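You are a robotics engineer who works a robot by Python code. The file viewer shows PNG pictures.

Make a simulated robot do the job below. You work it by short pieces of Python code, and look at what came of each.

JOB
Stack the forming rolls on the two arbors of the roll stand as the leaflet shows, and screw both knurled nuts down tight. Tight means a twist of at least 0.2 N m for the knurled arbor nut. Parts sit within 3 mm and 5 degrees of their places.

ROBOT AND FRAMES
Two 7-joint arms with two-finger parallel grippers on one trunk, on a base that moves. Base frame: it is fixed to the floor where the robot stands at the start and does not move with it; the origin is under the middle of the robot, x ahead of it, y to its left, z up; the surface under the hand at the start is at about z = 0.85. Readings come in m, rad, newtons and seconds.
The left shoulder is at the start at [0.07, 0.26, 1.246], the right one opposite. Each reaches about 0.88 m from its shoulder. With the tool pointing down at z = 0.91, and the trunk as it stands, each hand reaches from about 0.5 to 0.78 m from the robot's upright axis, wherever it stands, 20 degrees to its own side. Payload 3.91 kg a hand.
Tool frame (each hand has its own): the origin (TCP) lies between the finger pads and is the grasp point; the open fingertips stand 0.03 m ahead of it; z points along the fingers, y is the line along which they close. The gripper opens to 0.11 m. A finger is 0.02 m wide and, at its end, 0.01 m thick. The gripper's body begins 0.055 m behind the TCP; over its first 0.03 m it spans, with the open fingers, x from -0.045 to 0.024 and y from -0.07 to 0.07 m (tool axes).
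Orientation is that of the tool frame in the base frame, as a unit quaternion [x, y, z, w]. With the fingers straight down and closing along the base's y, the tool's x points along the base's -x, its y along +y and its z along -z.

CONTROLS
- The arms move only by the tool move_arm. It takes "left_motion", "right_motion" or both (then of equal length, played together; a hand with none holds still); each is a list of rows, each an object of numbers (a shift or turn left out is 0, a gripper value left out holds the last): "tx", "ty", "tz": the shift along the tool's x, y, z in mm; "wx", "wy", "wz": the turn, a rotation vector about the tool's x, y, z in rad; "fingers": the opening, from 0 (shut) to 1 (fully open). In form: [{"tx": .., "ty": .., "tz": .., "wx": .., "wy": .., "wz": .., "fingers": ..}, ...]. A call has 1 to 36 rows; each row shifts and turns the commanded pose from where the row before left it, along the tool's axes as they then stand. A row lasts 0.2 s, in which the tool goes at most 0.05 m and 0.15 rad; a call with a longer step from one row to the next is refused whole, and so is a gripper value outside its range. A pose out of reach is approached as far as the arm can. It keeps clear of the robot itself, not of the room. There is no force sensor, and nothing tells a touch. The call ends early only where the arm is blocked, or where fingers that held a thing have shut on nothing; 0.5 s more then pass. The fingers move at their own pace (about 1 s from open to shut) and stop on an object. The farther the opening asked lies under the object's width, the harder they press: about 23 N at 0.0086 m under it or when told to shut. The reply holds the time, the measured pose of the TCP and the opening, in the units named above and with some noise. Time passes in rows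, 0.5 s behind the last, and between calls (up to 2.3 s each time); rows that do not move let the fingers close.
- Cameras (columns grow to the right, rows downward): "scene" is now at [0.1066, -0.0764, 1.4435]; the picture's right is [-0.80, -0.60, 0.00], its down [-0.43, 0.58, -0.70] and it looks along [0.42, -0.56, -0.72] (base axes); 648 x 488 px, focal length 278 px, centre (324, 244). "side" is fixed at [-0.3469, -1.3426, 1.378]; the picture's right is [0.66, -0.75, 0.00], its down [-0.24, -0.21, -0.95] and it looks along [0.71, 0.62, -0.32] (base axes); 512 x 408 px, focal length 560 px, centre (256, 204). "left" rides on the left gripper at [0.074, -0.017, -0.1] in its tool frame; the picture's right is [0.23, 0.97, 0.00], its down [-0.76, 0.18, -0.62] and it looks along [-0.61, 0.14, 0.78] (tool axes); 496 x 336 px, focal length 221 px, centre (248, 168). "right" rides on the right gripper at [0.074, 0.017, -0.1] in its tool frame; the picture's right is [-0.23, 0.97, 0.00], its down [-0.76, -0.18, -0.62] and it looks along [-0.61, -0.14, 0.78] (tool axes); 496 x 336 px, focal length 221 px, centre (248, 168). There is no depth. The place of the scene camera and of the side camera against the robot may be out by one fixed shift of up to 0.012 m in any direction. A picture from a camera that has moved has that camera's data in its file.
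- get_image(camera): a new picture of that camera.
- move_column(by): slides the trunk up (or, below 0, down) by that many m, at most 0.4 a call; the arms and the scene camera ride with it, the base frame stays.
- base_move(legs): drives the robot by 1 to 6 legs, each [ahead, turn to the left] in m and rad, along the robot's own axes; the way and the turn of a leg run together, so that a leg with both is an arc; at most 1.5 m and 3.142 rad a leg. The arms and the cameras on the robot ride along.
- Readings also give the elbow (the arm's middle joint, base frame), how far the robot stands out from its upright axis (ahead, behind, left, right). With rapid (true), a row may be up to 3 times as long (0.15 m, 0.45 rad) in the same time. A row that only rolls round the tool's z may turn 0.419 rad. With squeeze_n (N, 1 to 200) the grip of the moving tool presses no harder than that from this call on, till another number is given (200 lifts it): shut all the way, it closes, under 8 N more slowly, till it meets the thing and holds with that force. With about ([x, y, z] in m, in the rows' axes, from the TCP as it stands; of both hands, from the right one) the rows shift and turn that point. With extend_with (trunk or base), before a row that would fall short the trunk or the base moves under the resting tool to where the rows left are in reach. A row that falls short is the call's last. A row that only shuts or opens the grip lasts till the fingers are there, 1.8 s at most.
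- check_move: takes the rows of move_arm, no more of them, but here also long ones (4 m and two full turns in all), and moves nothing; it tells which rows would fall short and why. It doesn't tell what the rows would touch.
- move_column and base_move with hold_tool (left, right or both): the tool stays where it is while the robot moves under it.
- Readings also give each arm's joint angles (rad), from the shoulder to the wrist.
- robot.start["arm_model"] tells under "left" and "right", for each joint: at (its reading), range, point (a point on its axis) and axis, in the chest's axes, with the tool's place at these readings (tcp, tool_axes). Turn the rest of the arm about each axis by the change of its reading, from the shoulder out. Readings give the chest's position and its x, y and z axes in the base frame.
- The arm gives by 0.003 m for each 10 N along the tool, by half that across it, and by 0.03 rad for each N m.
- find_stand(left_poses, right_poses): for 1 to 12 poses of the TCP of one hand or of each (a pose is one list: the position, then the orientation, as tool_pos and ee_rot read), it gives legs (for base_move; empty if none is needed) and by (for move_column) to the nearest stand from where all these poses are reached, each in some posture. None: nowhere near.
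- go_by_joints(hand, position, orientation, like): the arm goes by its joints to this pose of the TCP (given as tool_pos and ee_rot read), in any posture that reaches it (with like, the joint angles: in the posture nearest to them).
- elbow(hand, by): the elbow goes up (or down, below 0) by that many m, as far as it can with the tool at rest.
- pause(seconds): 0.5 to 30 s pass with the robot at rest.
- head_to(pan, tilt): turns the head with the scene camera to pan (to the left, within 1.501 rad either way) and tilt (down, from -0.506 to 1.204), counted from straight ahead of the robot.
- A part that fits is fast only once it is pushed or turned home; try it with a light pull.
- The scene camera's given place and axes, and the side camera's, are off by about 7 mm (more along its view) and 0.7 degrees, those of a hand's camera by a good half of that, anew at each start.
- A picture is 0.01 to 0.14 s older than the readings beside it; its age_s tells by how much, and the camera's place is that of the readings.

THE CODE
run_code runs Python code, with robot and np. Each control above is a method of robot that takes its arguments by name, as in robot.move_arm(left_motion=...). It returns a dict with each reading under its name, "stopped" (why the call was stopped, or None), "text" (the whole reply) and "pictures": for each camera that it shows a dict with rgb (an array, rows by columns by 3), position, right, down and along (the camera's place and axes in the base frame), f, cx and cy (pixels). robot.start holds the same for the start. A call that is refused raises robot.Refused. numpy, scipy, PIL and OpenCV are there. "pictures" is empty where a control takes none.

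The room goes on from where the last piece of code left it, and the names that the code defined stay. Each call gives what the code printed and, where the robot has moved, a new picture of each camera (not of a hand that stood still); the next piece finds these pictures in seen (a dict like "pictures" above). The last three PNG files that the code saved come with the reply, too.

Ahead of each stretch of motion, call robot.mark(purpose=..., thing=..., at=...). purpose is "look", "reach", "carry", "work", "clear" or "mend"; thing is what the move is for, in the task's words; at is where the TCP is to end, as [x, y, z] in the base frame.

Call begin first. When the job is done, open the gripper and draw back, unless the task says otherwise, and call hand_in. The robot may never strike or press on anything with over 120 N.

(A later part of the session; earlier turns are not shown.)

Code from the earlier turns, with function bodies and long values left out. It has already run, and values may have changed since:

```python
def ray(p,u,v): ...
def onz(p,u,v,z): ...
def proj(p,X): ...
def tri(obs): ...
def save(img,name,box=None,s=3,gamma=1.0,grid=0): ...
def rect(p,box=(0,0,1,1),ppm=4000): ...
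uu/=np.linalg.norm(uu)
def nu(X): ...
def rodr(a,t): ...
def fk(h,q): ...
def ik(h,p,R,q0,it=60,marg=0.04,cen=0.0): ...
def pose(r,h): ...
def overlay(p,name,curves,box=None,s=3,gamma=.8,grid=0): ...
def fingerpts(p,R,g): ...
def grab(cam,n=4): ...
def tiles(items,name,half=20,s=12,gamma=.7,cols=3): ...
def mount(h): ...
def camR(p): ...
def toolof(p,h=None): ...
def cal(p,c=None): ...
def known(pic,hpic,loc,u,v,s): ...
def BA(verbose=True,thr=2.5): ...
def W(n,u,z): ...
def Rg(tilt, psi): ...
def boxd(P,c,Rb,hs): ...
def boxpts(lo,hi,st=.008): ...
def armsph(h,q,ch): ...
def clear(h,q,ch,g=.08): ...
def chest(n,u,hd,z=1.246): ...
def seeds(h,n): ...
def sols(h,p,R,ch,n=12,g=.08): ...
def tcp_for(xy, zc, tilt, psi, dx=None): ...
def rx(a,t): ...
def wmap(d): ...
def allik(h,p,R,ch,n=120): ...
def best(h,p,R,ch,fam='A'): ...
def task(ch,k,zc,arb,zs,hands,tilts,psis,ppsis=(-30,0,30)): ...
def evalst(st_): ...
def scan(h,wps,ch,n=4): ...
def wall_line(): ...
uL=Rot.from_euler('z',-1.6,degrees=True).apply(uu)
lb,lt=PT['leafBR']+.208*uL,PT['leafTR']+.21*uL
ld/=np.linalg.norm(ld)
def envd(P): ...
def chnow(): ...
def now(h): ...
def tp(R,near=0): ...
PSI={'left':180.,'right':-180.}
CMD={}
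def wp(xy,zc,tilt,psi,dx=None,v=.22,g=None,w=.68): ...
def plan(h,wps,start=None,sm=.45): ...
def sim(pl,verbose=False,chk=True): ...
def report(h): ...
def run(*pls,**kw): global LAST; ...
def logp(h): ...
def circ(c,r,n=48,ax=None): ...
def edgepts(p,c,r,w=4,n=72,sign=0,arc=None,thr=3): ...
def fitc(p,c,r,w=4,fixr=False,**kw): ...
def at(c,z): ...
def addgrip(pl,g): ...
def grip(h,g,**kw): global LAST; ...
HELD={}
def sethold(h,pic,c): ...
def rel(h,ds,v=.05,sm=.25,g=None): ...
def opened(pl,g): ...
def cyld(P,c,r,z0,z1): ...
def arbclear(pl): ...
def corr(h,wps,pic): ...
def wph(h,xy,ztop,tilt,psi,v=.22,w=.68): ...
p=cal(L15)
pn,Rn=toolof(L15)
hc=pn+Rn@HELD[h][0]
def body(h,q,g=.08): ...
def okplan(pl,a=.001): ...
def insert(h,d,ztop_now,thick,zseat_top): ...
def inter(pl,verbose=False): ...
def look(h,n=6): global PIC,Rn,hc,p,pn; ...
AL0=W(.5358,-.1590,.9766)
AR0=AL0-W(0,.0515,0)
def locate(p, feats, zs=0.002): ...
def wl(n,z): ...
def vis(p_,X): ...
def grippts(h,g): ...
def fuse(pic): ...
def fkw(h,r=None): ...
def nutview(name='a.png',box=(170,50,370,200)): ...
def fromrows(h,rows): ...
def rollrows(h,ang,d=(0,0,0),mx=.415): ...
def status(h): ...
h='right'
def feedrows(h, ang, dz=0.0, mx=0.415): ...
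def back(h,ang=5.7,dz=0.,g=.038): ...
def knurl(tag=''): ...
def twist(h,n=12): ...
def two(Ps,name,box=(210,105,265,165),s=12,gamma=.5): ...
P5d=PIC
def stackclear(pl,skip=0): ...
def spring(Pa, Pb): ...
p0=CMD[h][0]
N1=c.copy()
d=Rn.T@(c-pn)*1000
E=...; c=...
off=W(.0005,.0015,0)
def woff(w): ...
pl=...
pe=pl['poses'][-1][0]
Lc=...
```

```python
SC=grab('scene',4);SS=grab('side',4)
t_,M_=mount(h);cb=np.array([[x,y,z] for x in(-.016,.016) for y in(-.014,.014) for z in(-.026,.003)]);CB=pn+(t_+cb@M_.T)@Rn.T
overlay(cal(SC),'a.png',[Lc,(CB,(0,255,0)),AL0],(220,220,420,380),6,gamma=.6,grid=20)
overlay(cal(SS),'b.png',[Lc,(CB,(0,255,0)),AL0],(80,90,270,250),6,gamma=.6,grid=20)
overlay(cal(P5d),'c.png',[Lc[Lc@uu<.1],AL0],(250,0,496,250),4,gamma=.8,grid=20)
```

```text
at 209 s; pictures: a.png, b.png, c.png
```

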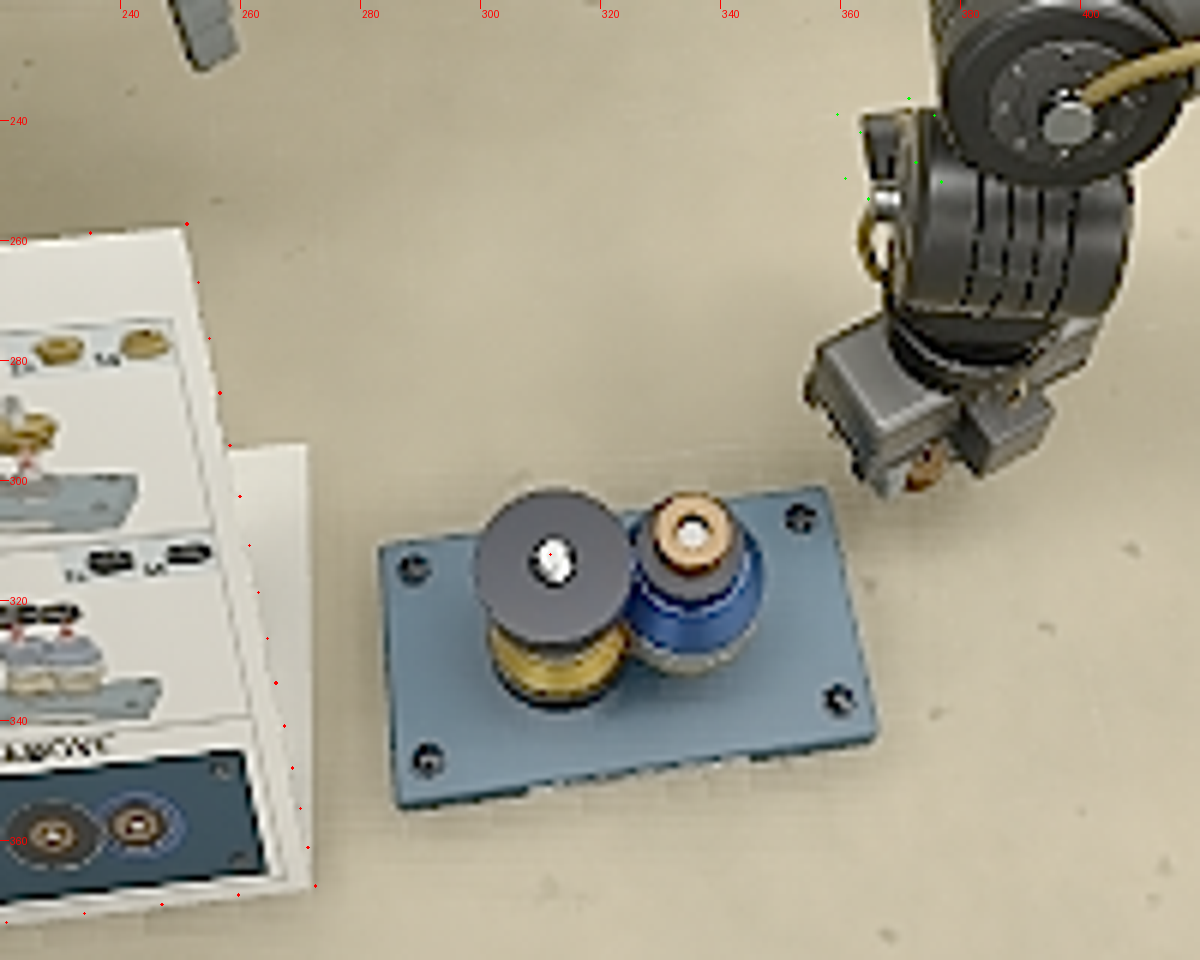

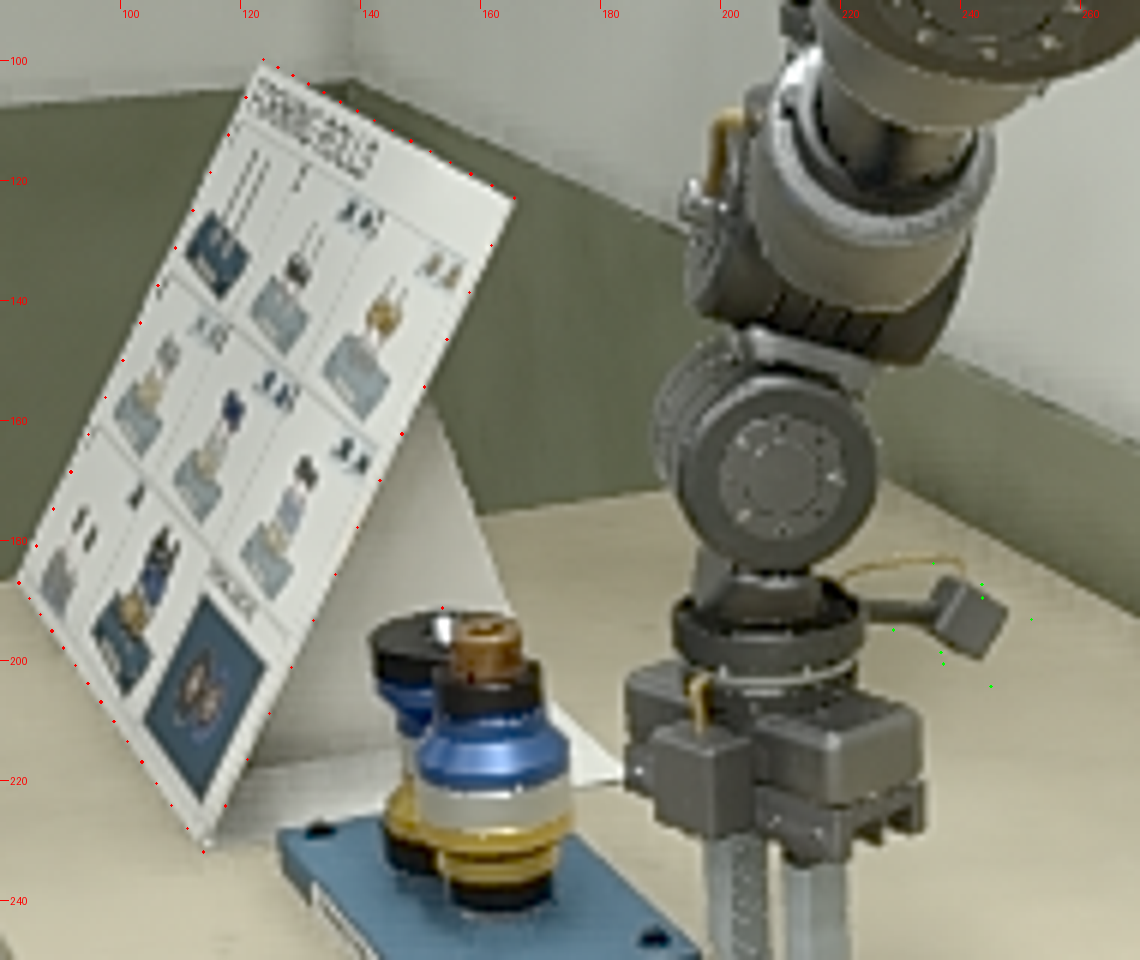

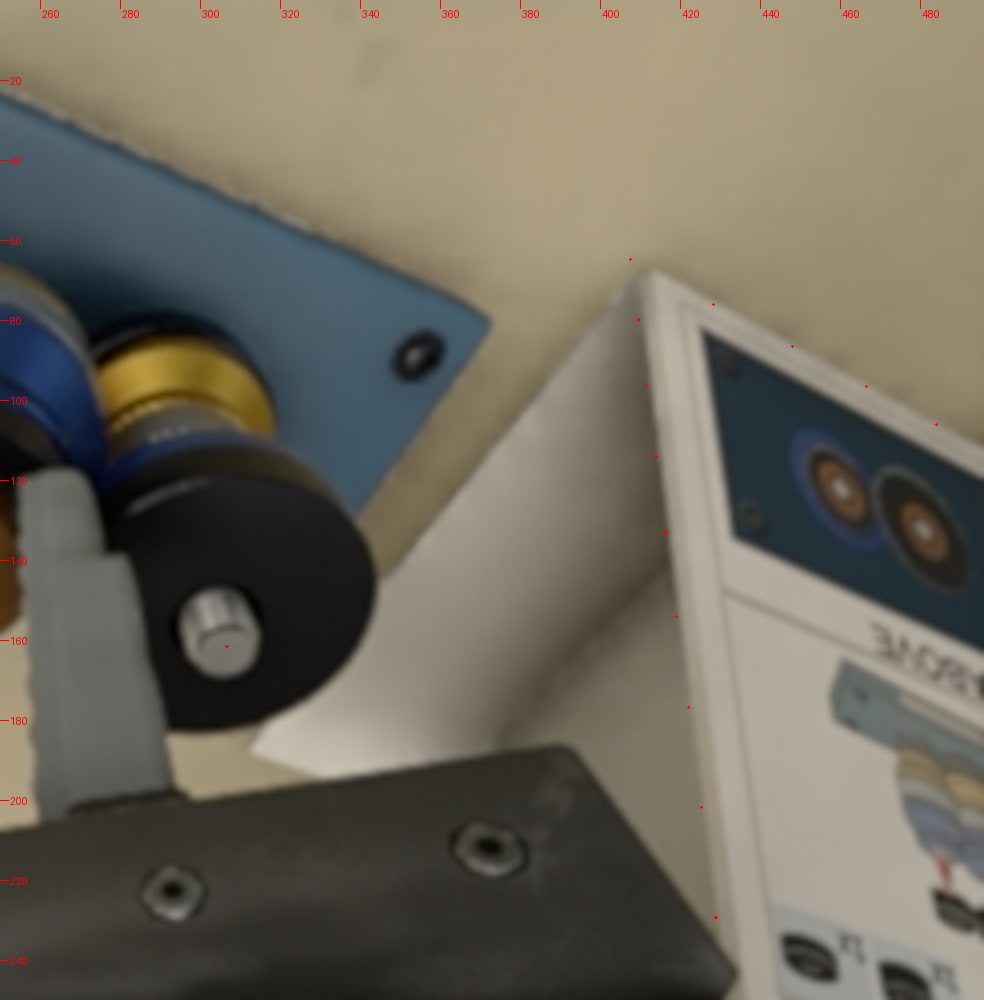

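```python
pl=plan(h,[woff(wph(h,N1,.90,0,30,v=.1,w=.72)),woff(wph(h,N1+W(-.006,.012,0),1.012,0,95,w=.72)),woff(wph(h,AR0,1.02,0,155,w=.72)),woff(wph(h,AL0,1.012,0,185,w=.72)),woff(wph(h,AL0,.999,0,193,v=.05,w=.72))],start=CMD[h]);pl['gap']=.026
ck=sim(pl);assert stackclear(pl)>.008 and 'every row' in ck['text']
robot.mark(purpose='carry',thing='knurled arbor nut',at=[float(x) for x in wph(h,AL0,.990,0,193)['p']])
run(pl);status(h)
ho,_,E=fitc(p,hc,.0062,2.5);print('  nut in hand',np.round(Rn.T@(ho-pn)*1000,2))
cn,_,En=fitc(p,at(AR0,.9822),.0062,2.5);cr,_,Er=fitc(p,at(AL0,.9672),.0295,2.5)
overlay(p,'a.png',[E,(circ(at(AR0,.9822),.0062,24),(0,255,0)),(circ(at(AR0,.9822),.013,24),(0,255,0)),circ(at(AR0,.9672),.0203,24),circ(at(AL0,.9672),.0295,36),(circ(at(AL0,.9672),.006,24),(0,255,255))],(130,60,300,200),7,gamma=.6,grid=10)
S5=grab('side',6);save(S5,'b.png',(130,165,180,215),16,gamma=.6)
```

```text
sim 25 rows {'leaf': 0.05, 'wall': 0.269, 'table': 0.003, 'chest': 0.159, 'err': -0.0} [ 1.7  -0.19 -2.17  1.99 -0.94 -0.12 -2.88]
every row is in reach
stack clearance [32 33 33 36 43 54 64 68 71 73 74 70 60 50 42 30 24 25 25 23 21 20 19 14 12]
right t 214.7 stopped None tcp [ 0.536  -0.1599  1.0186] tilt,psi 0.16 193.06 gap 0.0259 chest z 1.3948
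  err mm(n,u,z) [-0.12 -2.32  0.67] mrad [-1.1  2.6  1.1]
  q [ 1.693 -0.185 -2.166  1.986 -0.955 -0.12  -2.883] {'leaf': 0.051, 'wall': 0.294, 'table': 0.133, 'chest': 0.161}
  cam-fk [-0.2 -0.6  0.3] read-fk [-1.   0.  -0.3] cmd-fk [-0.1  1.8 -0.4] rot cam-fk [2.2 0.1 0.7] chest [0.1262, -0.2057, 1.3948]
  top [ 0.5358 -0.1597  0.9995] cmd [ 0.5362 -0.1576  1.0179] fk [ 0.5362 -0.1593  1.0183] twist lag mrad 0.3
  fit [ 0.5356 -0.1601  0.9995] d 12.15 n 72 inl 72 px [237.78 145.76]
  nut in hand [ 0.18 -0.27 18.93]
  fit [ 0.5359 -0.2107  0.9822] d 12.56 n 72 inl 66 px [166.95 132.64]
  fit [ 0.5356 -0.159   0.9672] d 58.37 n 60 inl 31 px [240.82 122.4 ]
at 215 s; pictures: scene, right, side, a.png, b.png
```

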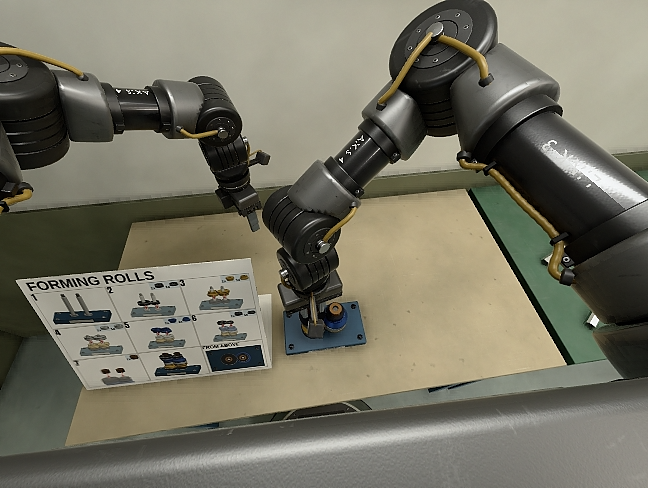

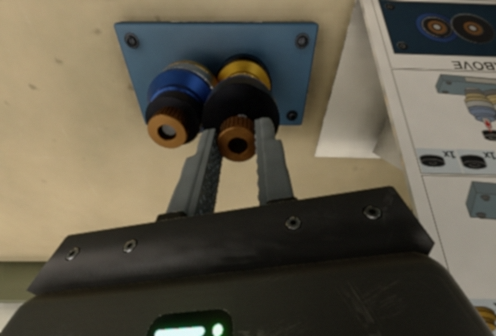

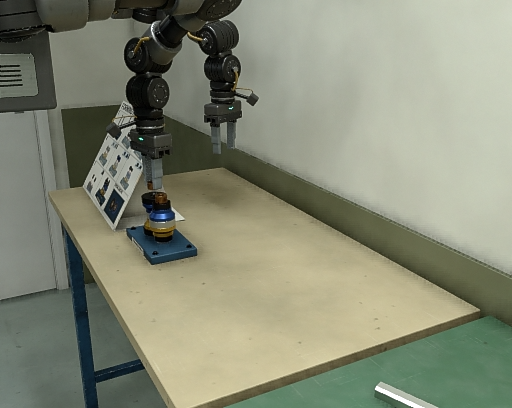

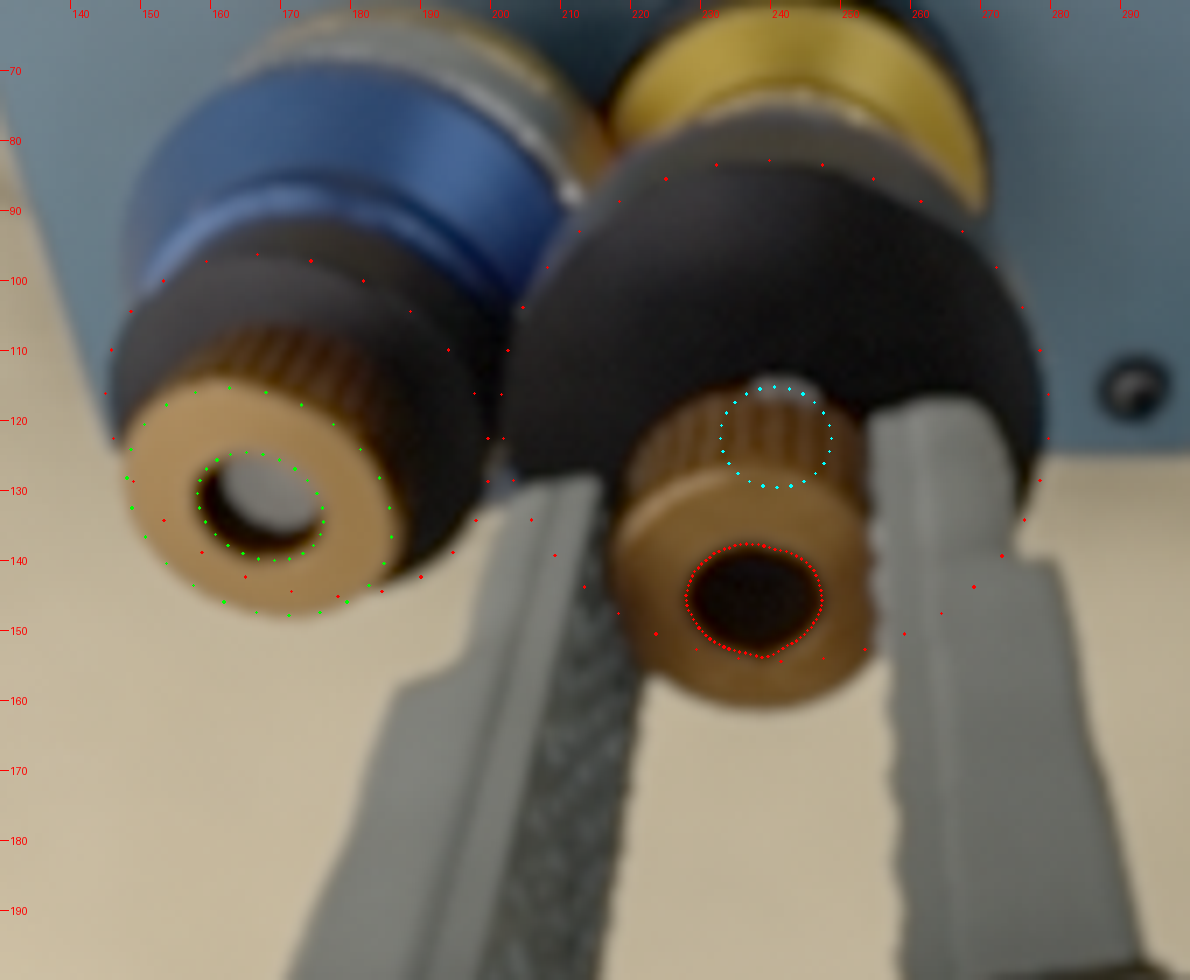

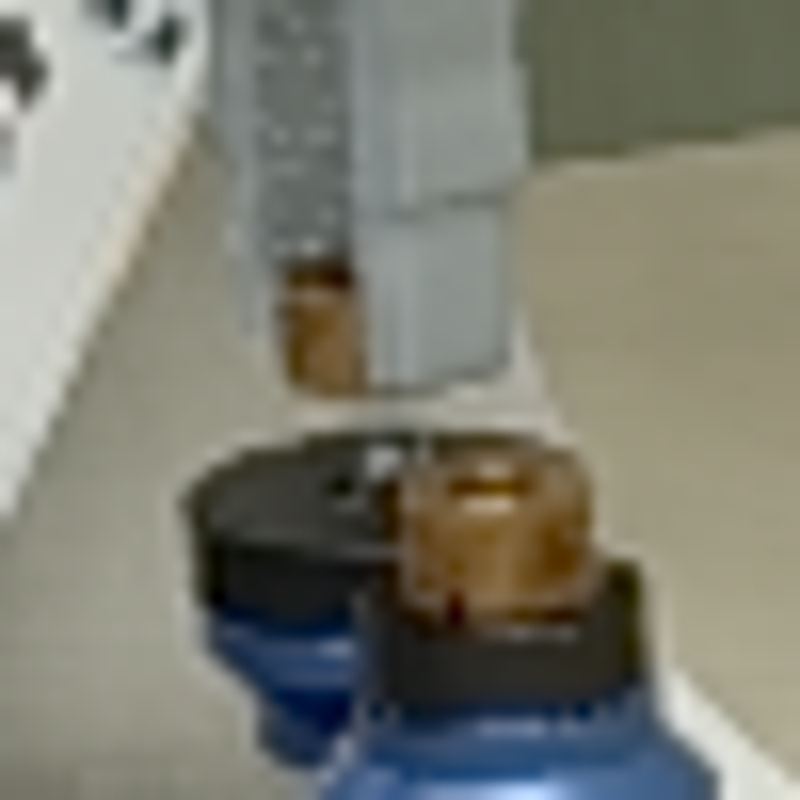

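```python
pl=rel(h,[W(.0003,.0008,-.004),W(.0003,.0008,-.0103)],v=[.03,.02])
run(pl);status(h);nutview('a.png');knurl('L start1')
cn,_,En=fitc(p,at(AR0,.9822),.0062,2.5)
S6=grab('side',6);save(S6,'b.png',(130,165,180,215),16,gamma=.6)
```

```text
right t 215.8 stopped None tcp [ 0.5358 -0.159   1.0092] tilt,psi 0.07 192.99 gap 0.0259 chest z 1.3948
  err mm(n,u,z) [-0.65 -2.2   1.6 ] mrad [-1.1  0.9 -0.3]
  q [ 1.67  -0.192 -2.18   1.965 -0.949 -0.134 -2.896] {'leaf': 0.047, 'wall': 0.294, 'table': 0.123, 'chest': 0.163}
  cam-fk [-0.4 -1.5  0.7] read-fk [ 0.2 -1.2  0.9] cmd-fk [ 0.3  0.7 -0.9] rot cam-fk [ 0.1 -0.2 -1.3] chest [0.1262, -0.2059, 1.3948]
  top [ 0.5361 -0.1584  0.9902] cmd [ 0.5365 -0.1568  1.0076] fk [ 0.5362 -0.1574  1.0085] twist lag mrad 1.0
  fit [ 0.5359 -0.1589  0.9902] d 12.24 n 72 inl 72 px [237.62 145.75]
  nut in hand [ 0.22 -0.36 18.93]
  fit [ 0.5359 -0.1589  0.9902] d 12.24 n 72 inl 72 px [237.62 145.75]
  knurl L start1 N 28 amp 0.0766 phase deg (of one tooth=360) 132.0
  fit [ 0.5361 -0.2105  0.9822] d 12.62 n 72 inl 70 px [161.3  139.57]
at 216 s; pictures: scene, right, side, a.png, b.png
```

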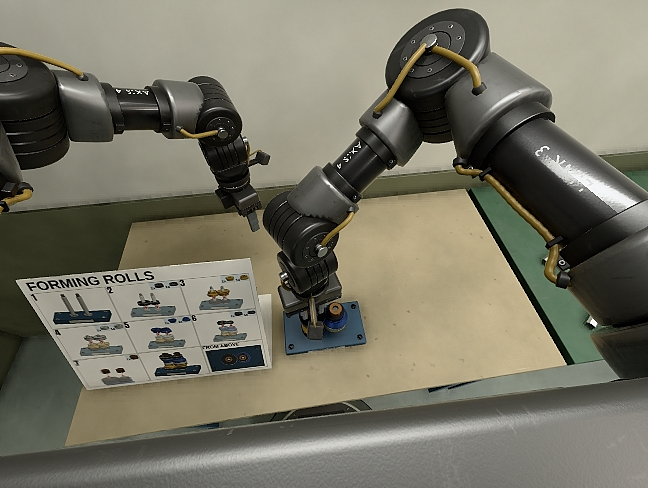

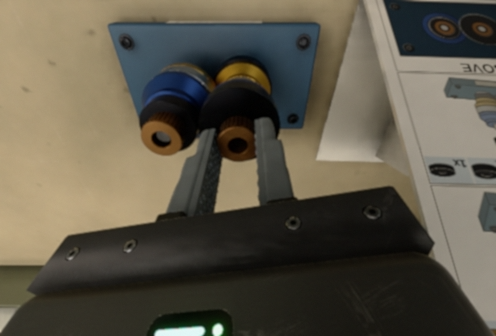

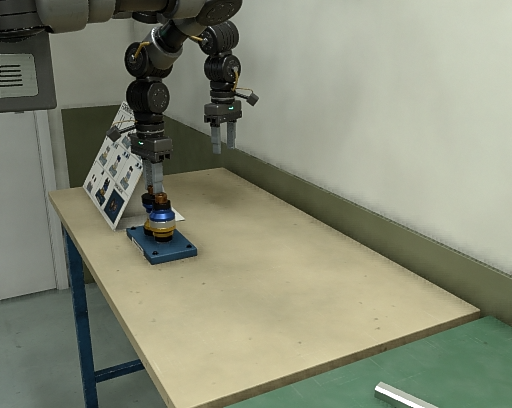

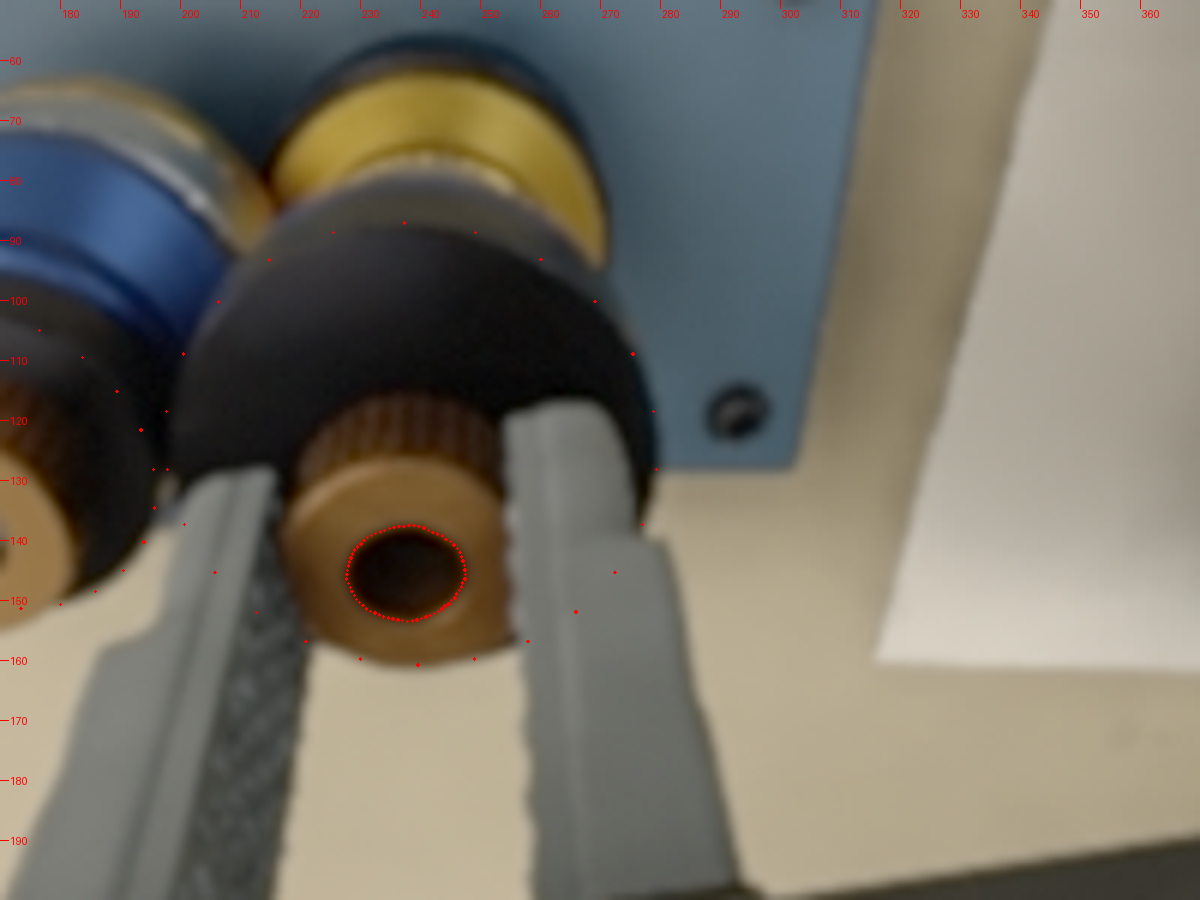

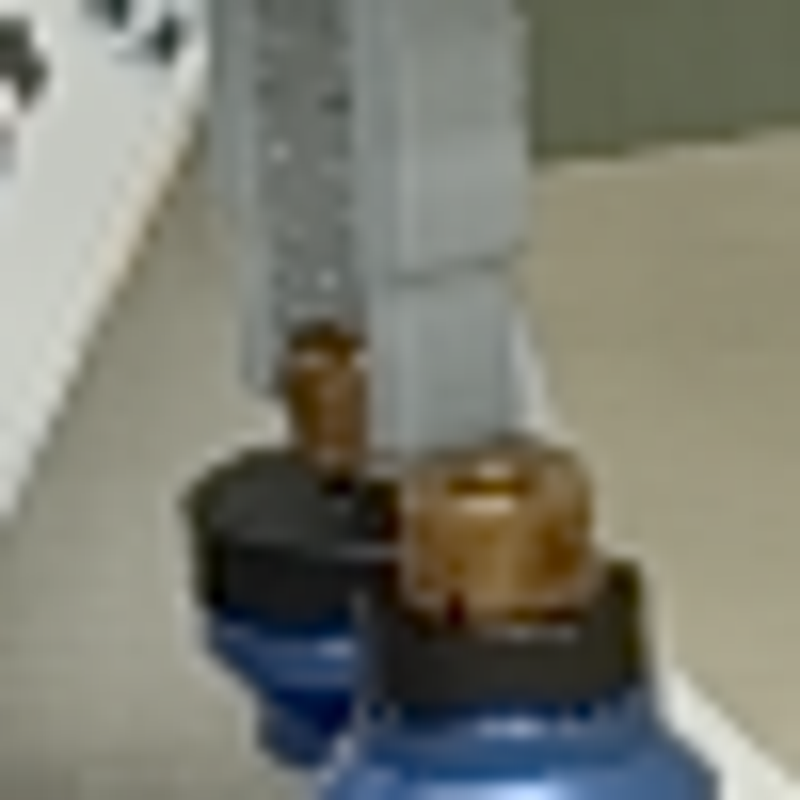

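```python
robot.mark(purpose='work',thing='knurled arbor nut',at=[float(x) for x in at(CMD[h][0],1.001)])
pl=fromrows(h,rollrows(h,5.8,W(0,-.0003,-.0019)));ck=sim(pl);assert 'every row' in ck['text']
run(pl);status(h);knurl('L end1');nutview('a.png',(130,50,330,200));PE=[PIC]
cn,_,En=fitc(p,at(AR0,.9822),.0062,2.5)
S7=grab('side',6);two([S6,S7],'b.png',(135,175,175,215),16,.6)
```

```text
sim 16 rows {'leaf': 0.02, 'wall': 0.289, 'table': 0.121, 'chest': 0.163, 'err': -0.0} [ 1.35 -0.06 -1.79  1.91 -1.45 -0.28  2.8 ]
every row is in reach
right t 219.5 stopped None tcp [ 0.5359 -0.1588  1.0068] tilt,psi 0.0 -139.14 gap 0.0258 chest z 1.3946
  err mm(n,u,z) [-0.6  -1.69  1.09] mrad [-0.9 -0.7  3. ]
  q [ 1.485 -0.094 -1.953  1.939 -1.25  -0.213  2.834] {'leaf': 0.061, 'wall': 0.29, 'table': 0.122, 'chest': 0.163}
  cam-fk [-0.5 -1.1 -0.4] read-fk [-0.1  0.2  0.1] cmd-fk [ 0.1  0.6 -1.5] rot cam-fk [ 0.2  0.2 -0.4] chest [0.1258, -0.2056, 1.3946]
  top [ 0.5361 -0.158   0.9884] cmd [ 0.5365 -0.1571  1.0057] fk [ 0.5363 -0.1577  1.0072] twist lag mrad 3.5
  fit [ 0.536  -0.1586  0.9884] d 12.05 n 72 inl 72 px [237.7  145.61]
  knurl L end1 N 29 amp 0.0698 phase deg (of one tooth=360) 166.0
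  fit [ 0.536  -0.1586  0.9884] d 12.05 n 72 inl 72 px [237.7  145.61]
  nut in hand [ 0.31 -0.28 18.93]
  fit [ 0.5359 -0.2101  0.9822] d 12.59 n 72 inl 72 px [160.57 105.82]
at 220 s; pictures: scene, right, side, a.png, b.png
```

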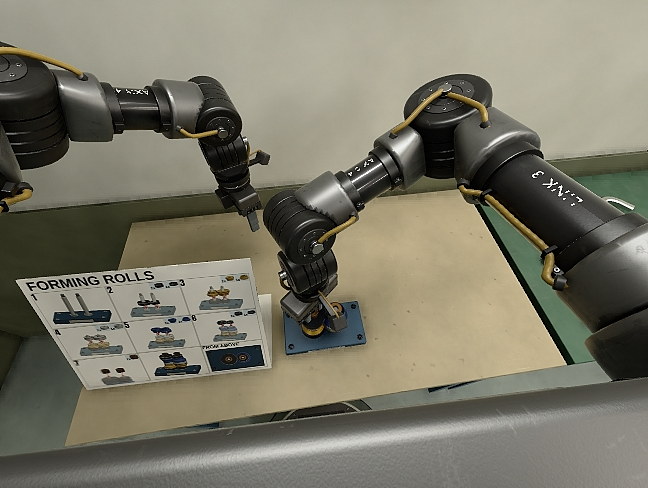

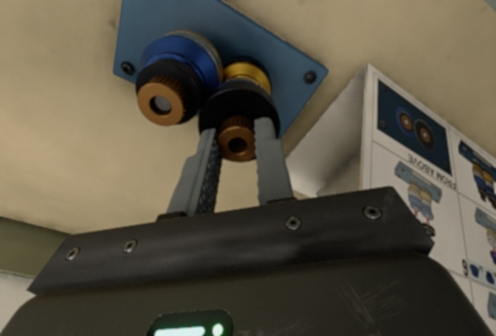

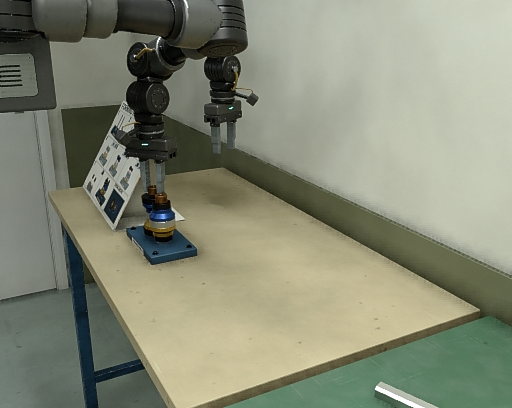

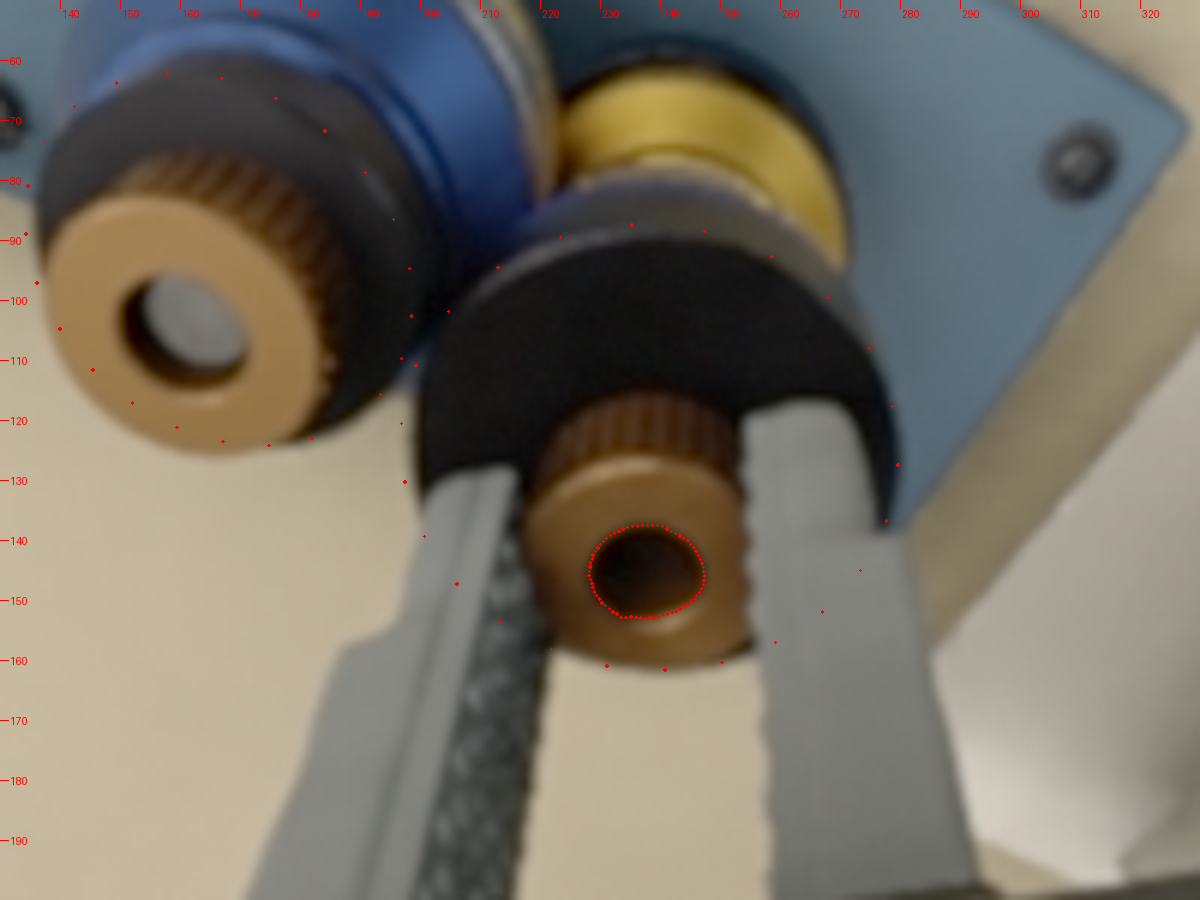

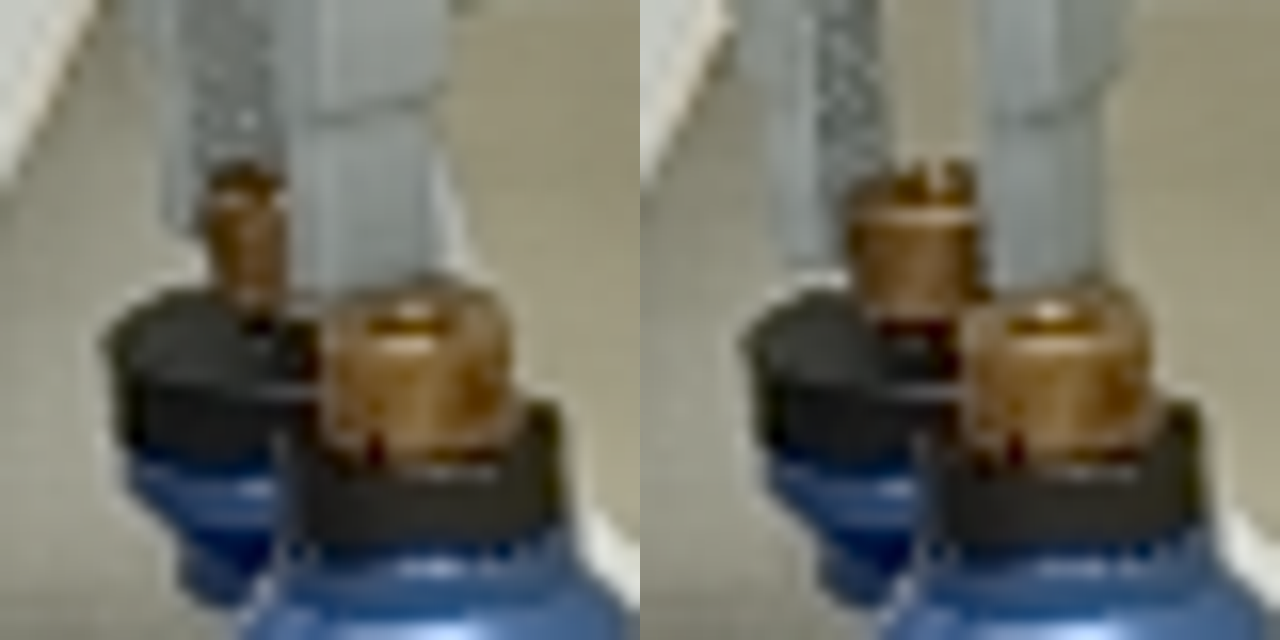

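```python
def stroke(k,up=0.,feed=.0016,ang=5.8):
    back(h,ang,up,.036);look(h);ho,_,E=fitc(p,hc,.0062,2.5);d=Rn.T@(ho-pn)*1000;print('  before grip',np.round(d,2));assert np.hypot(*d[:2])<2.2
    grip(h,.015);look(h);knurl('L start%d'%k)
    run(fromrows(h,feedrows(h,ang,feed)));status(h);knurl('L end%d'%k);PE.append(PIC);spring(PE[-2],PE[-1])
stroke(2,.001);nutview('a.png',(130,50,330,200))
S8=grab('side',6);two([S7,S8],'b.png',(135,175,175,215),16,.6)
```

```text
right t 223.6 stopped None tcp [ 0.5353 -0.1595  1.0068] tilt,psi -0.11 193.25 gap 0.0355 chest z 1.3954
  err mm(n,u,z) [-1.14 -2.41  0.09] mrad [ 1.7 -1.6  4.4]
  q [ 1.651 -0.18  -2.168  1.965 -0.969 -0.15  -2.908] {'leaf': 0.048, 'wall': 0.293, 'table': 0.121, 'chest': 0.163}
  fit [ 0.5356 -0.159   0.988 ] d 11.99 n 72 inl 72 px [237.89 145.69]
  before grip [ 0.22 -0.18 18.93]
right t 224.5 stopped None tcp [ 0.5357 -0.1591  1.0089] tilt,psi -0.09 193.27 gap 0.0257 chest z 1.3954
  err mm(n,u,z) [-0.78 -1.99  2.14] mrad [ 2.9 -0.9  4.7]
  q [ 1.655 -0.18  -2.166  1.967 -0.969 -0.147 -2.908] {'leaf': 0.048, 'wall': 0.293, 'table': 0.123, 'chest': 0.163}
  fit [ 0.5351 -0.1594  0.9893] d 12.17 n 72 inl 69 px [237.7  144.92]
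  knurl L start2 N 29 amp 0.0714 phase deg (of one tooth=360) -100.0
right t 228.1 stopped None tcp [ 0.5363 -0.1583  1.0072] tilt,psi -0.04 -139.22 gap 0.0258 chest z 1.3957
  err mm(n,u,z) [-0.17 -1.2   2.09] mrad [1.9 0.6 1.7]
  q [ 1.487 -0.091 -1.962  1.943 -1.237 -0.216  2.833] {'leaf': 0.061, 'wall': 0.291, 'table': 0.122, 'chest': 0.163}
  cam-fk [0.5 0.5 1.1] read-fk [-0.6  0.2  0.1] cmd-fk [ 0.7  1.7 -1. ] rot cam-fk [-0.8  0.6 -1.5] chest [0.1258, -0.2041, 1.3957]
  top [ 0.5357 -0.1587  0.9876] cmd [ 0.5365 -0.1571  1.0051] fk [ 0.5358 -0.1588  1.0061] twist lag mrad 3.2
  fit [ 0.5349 -0.1594  0.9876] d 12.10 n 72 inl 69 px [237.9  144.74]
  knurl L end2 N 29 amp 0.0812 phase deg (of one tooth=360) -71.0
  hand moved mm [ 0.47  0.16 -1.44] mrad [ 0.9  0.7 -3.9] n 64 med res 0.177
  fit [ 0.5349 -0.1594  0.9876] d 12.10 n 72 inl 69 px [237.9  144.74]
  nut in hand [ 0.92  0.01 18.93]
at 228 s; pictures: scene, side, a.png, b.png
```

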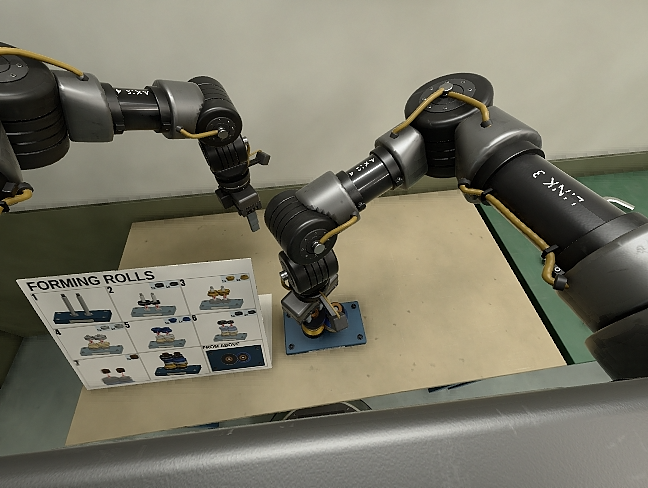

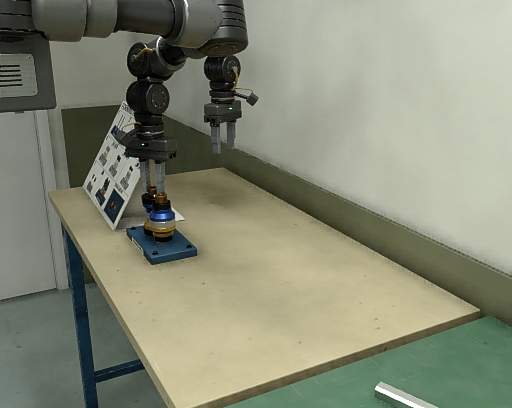

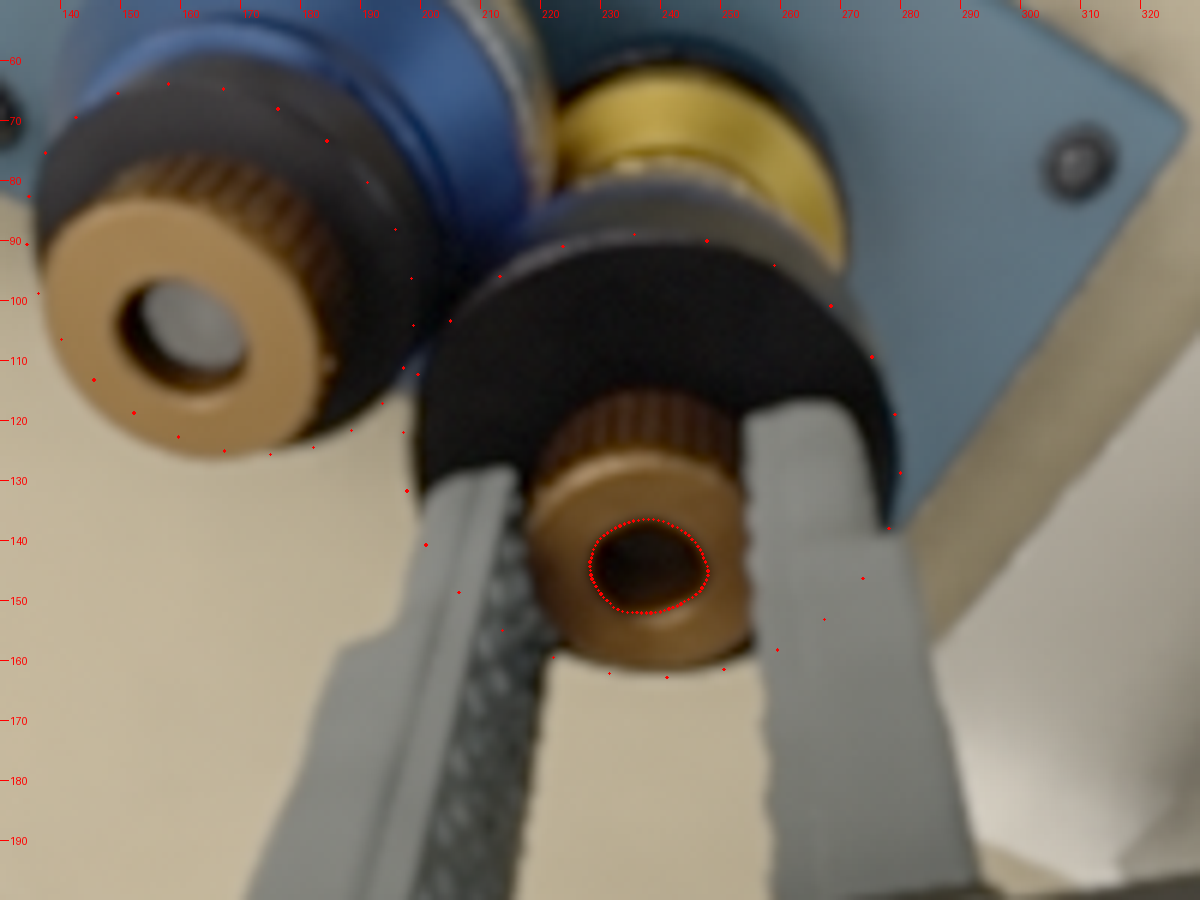

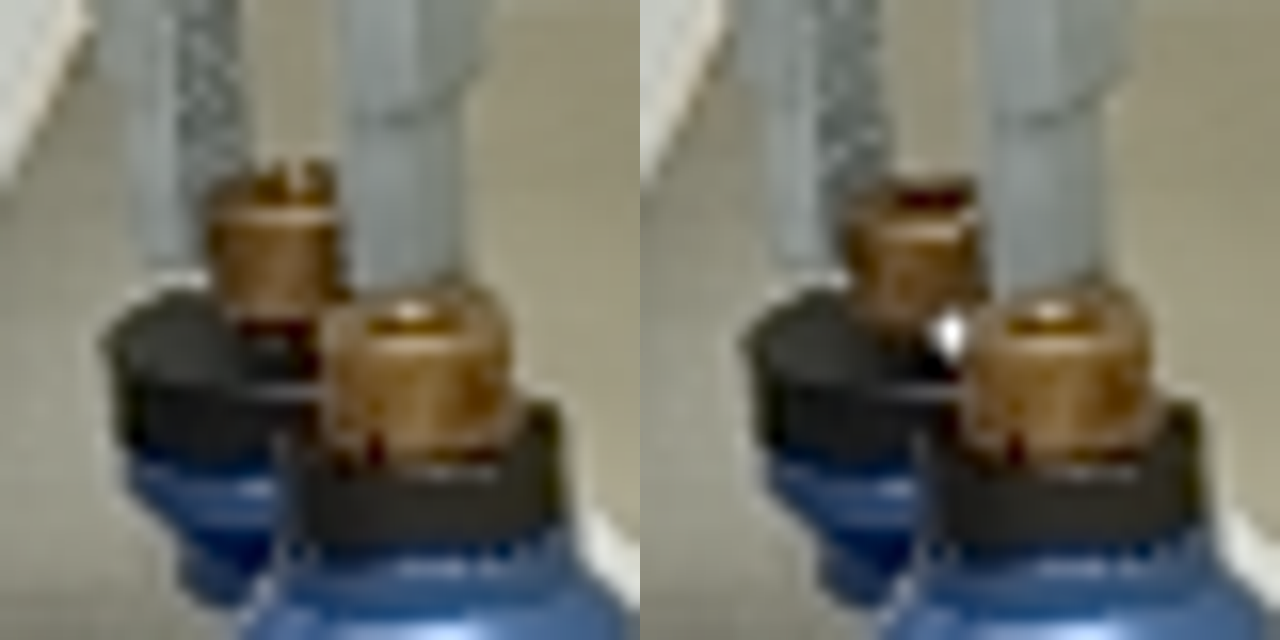

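```python
stroke(3,-.0006);stroke(4);nutview('a.png',(130,50,330,200))
S9=grab('side',6);two([S8,S9],'b.png',(135,175,175,215),16,.6)
```

```text
right t 232.2 stopped None tcp [ 0.5372 -0.1598  1.0052] tilt,psi -0.02 193.37 gap 0.0356 chest z 1.3939
  err mm(n,u,z) [ 0.7  -2.74  0.68] mrad [ 0.9 -0.2  6.5]
  q [ 1.665 -0.19  -2.185  1.965 -0.946 -0.143 -2.908] {'leaf': 0.047, 'wall': 0.294, 'table': 0.12, 'chest': 0.163}
  fit [ 0.5352 -0.1592  0.9869] d 12.06 n 72 inl 67 px [238.06 144.59]
  before grip [ 1.01  0.14 18.93]
right t 232.7 stopped None tcp [ 0.5365 -0.1597  1.0052] tilt,psi -0.08 193.57 gap 0.0259 chest z 1.394
  err mm(n,u,z) [-0.01 -2.63  0.69] mrad [-0.6 -1.6 10. ]
  q [ 1.665 -0.19  -2.185  1.967 -0.948 -0.143 -2.906] {'leaf': 0.048, 'wall': 0.294, 'table': 0.12, 'chest': 0.163}
  fit [ 0.5356 -0.1597  0.9871] d 12.07 n 72 inl 72 px [237.77 145.54]
  knurl L start3 N 29 amp 0.0636 phase deg (of one tooth=360) 10.0
right t 236.3 stopped None tcp [ 0.5374 -0.1585  1.0048] tilt,psi -0.1 -139.02 gap 0.0259 chest z 1.3961
  err mm(n,u,z) [ 0.91 -1.41  1.9 ] mrad [ 1.1 -1.5  5.2]
  q [ 1.463 -0.087 -1.941  1.934 -1.269 -0.229  2.822] {'leaf': 0.062, 'wall': 0.292, 'table': 0.12, 'chest': 0.163}
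  cam-fk [ 1.5 -0.1  0.8] read-fk [ 0.6 -0.3  0.8] cmd-fk [ 0.6  1.3 -1.1] rot cam-fk [ 1.3  0.2 -1.6] chest [0.1252, -0.2053, 1.3961]
  top [ 0.5364 -0.1586  0.9857] cmd [ 0.5365 -0.1571  1.0029] fk [ 0.5359 -0.1584  1.004 ] twist lag mrad 6.9
  fit [ 0.536  -0.1592  0.9857] d 12.06 n 72 inl 72 px [237.91 145.28]
  knurl L end3 N 29 amp 0.0772 phase deg (of one tooth=360) 21.0
  hand moved mm [ 2.29  0.21 -3.77] mrad [-6.9 17.3  5.4] n 68 med res 0.233
right t 240.5 stopped None tcp [ 0.5369 -0.1576  1.0033] tilt,psi 0.03 193.51 gap 0.036 chest z 1.3927
  err mm(n,u,z) [ 0.42 -0.55  0.39] mrad [-3.6 -0.3  8.9]
  q [ 1.644 -0.182 -2.159  1.958 -0.984 -0.147 -2.913] {'leaf': 0.044, 'wall': 0.293, 'table': 0.118, 'chest': 0.163}
  fit [ 0.5361 -0.1584  0.9856] d 12.08 n 72 inl 72 px [237.32 145.93]
  before grip [ 0.13 -0.59 18.93]
right t 241.2 stopped None tcp [ 0.5363 -0.1582  1.0029] tilt,psi -0.02 193.5 gap 0.0259 chest z 1.3927
  err mm(n,u,z) [-0.21 -1.08 -0.01] mrad [ 0.1 -0.3  8.7]
  q [ 1.642 -0.178 -2.159  1.96  -0.983 -0.148 -2.915] {'leaf': 0.045, 'wall': 0.293, 'table': 0.118, 'chest': 0.163}
  fit [ 0.5357 -0.1586  0.9852] d 11.89 n 72 inl 72 px [237.89 146.06]
  knurl L start4 N 28 amp 0.0812 phase deg (of one tooth=360) 134.0
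right t 244.8 stopped None tcp [ 0.5361 -0.1603  1.002 ] tilt,psi 0.05 -138.82 gap 0.0259 chest z 1.3967
  err mm(n,u,z) [-0.35 -3.2   0.64] mrad [-2.2 -0.7  8.6]
  q [ 1.478 -0.098 -1.969  1.929 -1.237 -0.222  2.822] {'leaf': 0.06, 'wall': 0.291, 'table': 0.118, 'chest': 0.164}
  cam-fk [ 0.1 -2.6  0.2] read-fk [ 0.  -1.1  0.1] cmd-fk [ 0.5  0.6 -0.5] rot cam-fk [-0.1  1.4 -0.2] chest [0.1259, -0.2056, 1.3967]
  top [ 0.536  -0.1588  0.9831] cmd [ 0.5365 -0.1571  1.0013] fk [ 0.536  -0.1577  1.0018] twist lag mrad 8.8
  fit [ 0.536  -0.1592  0.9831] d 11.95 n 72 inl 72 px [237.89 145.89]
  knurl L end4 N 28 amp 0.0771 phase deg (of one tooth=360) 137.0
  hand moved mm [ 0.99  0.57 -2.29] mrad [-4.  11.2  8.5] n 71 med res 0.245
  fit [ 0.536  -0.1592  0.9831] d 11.95 n 72 inl 72 px [237.89 145.89]
  nut in hand [ 0.07 -0.22 18.93]
at 245 s; pictures: scene, right, side, a.png, b.png
```

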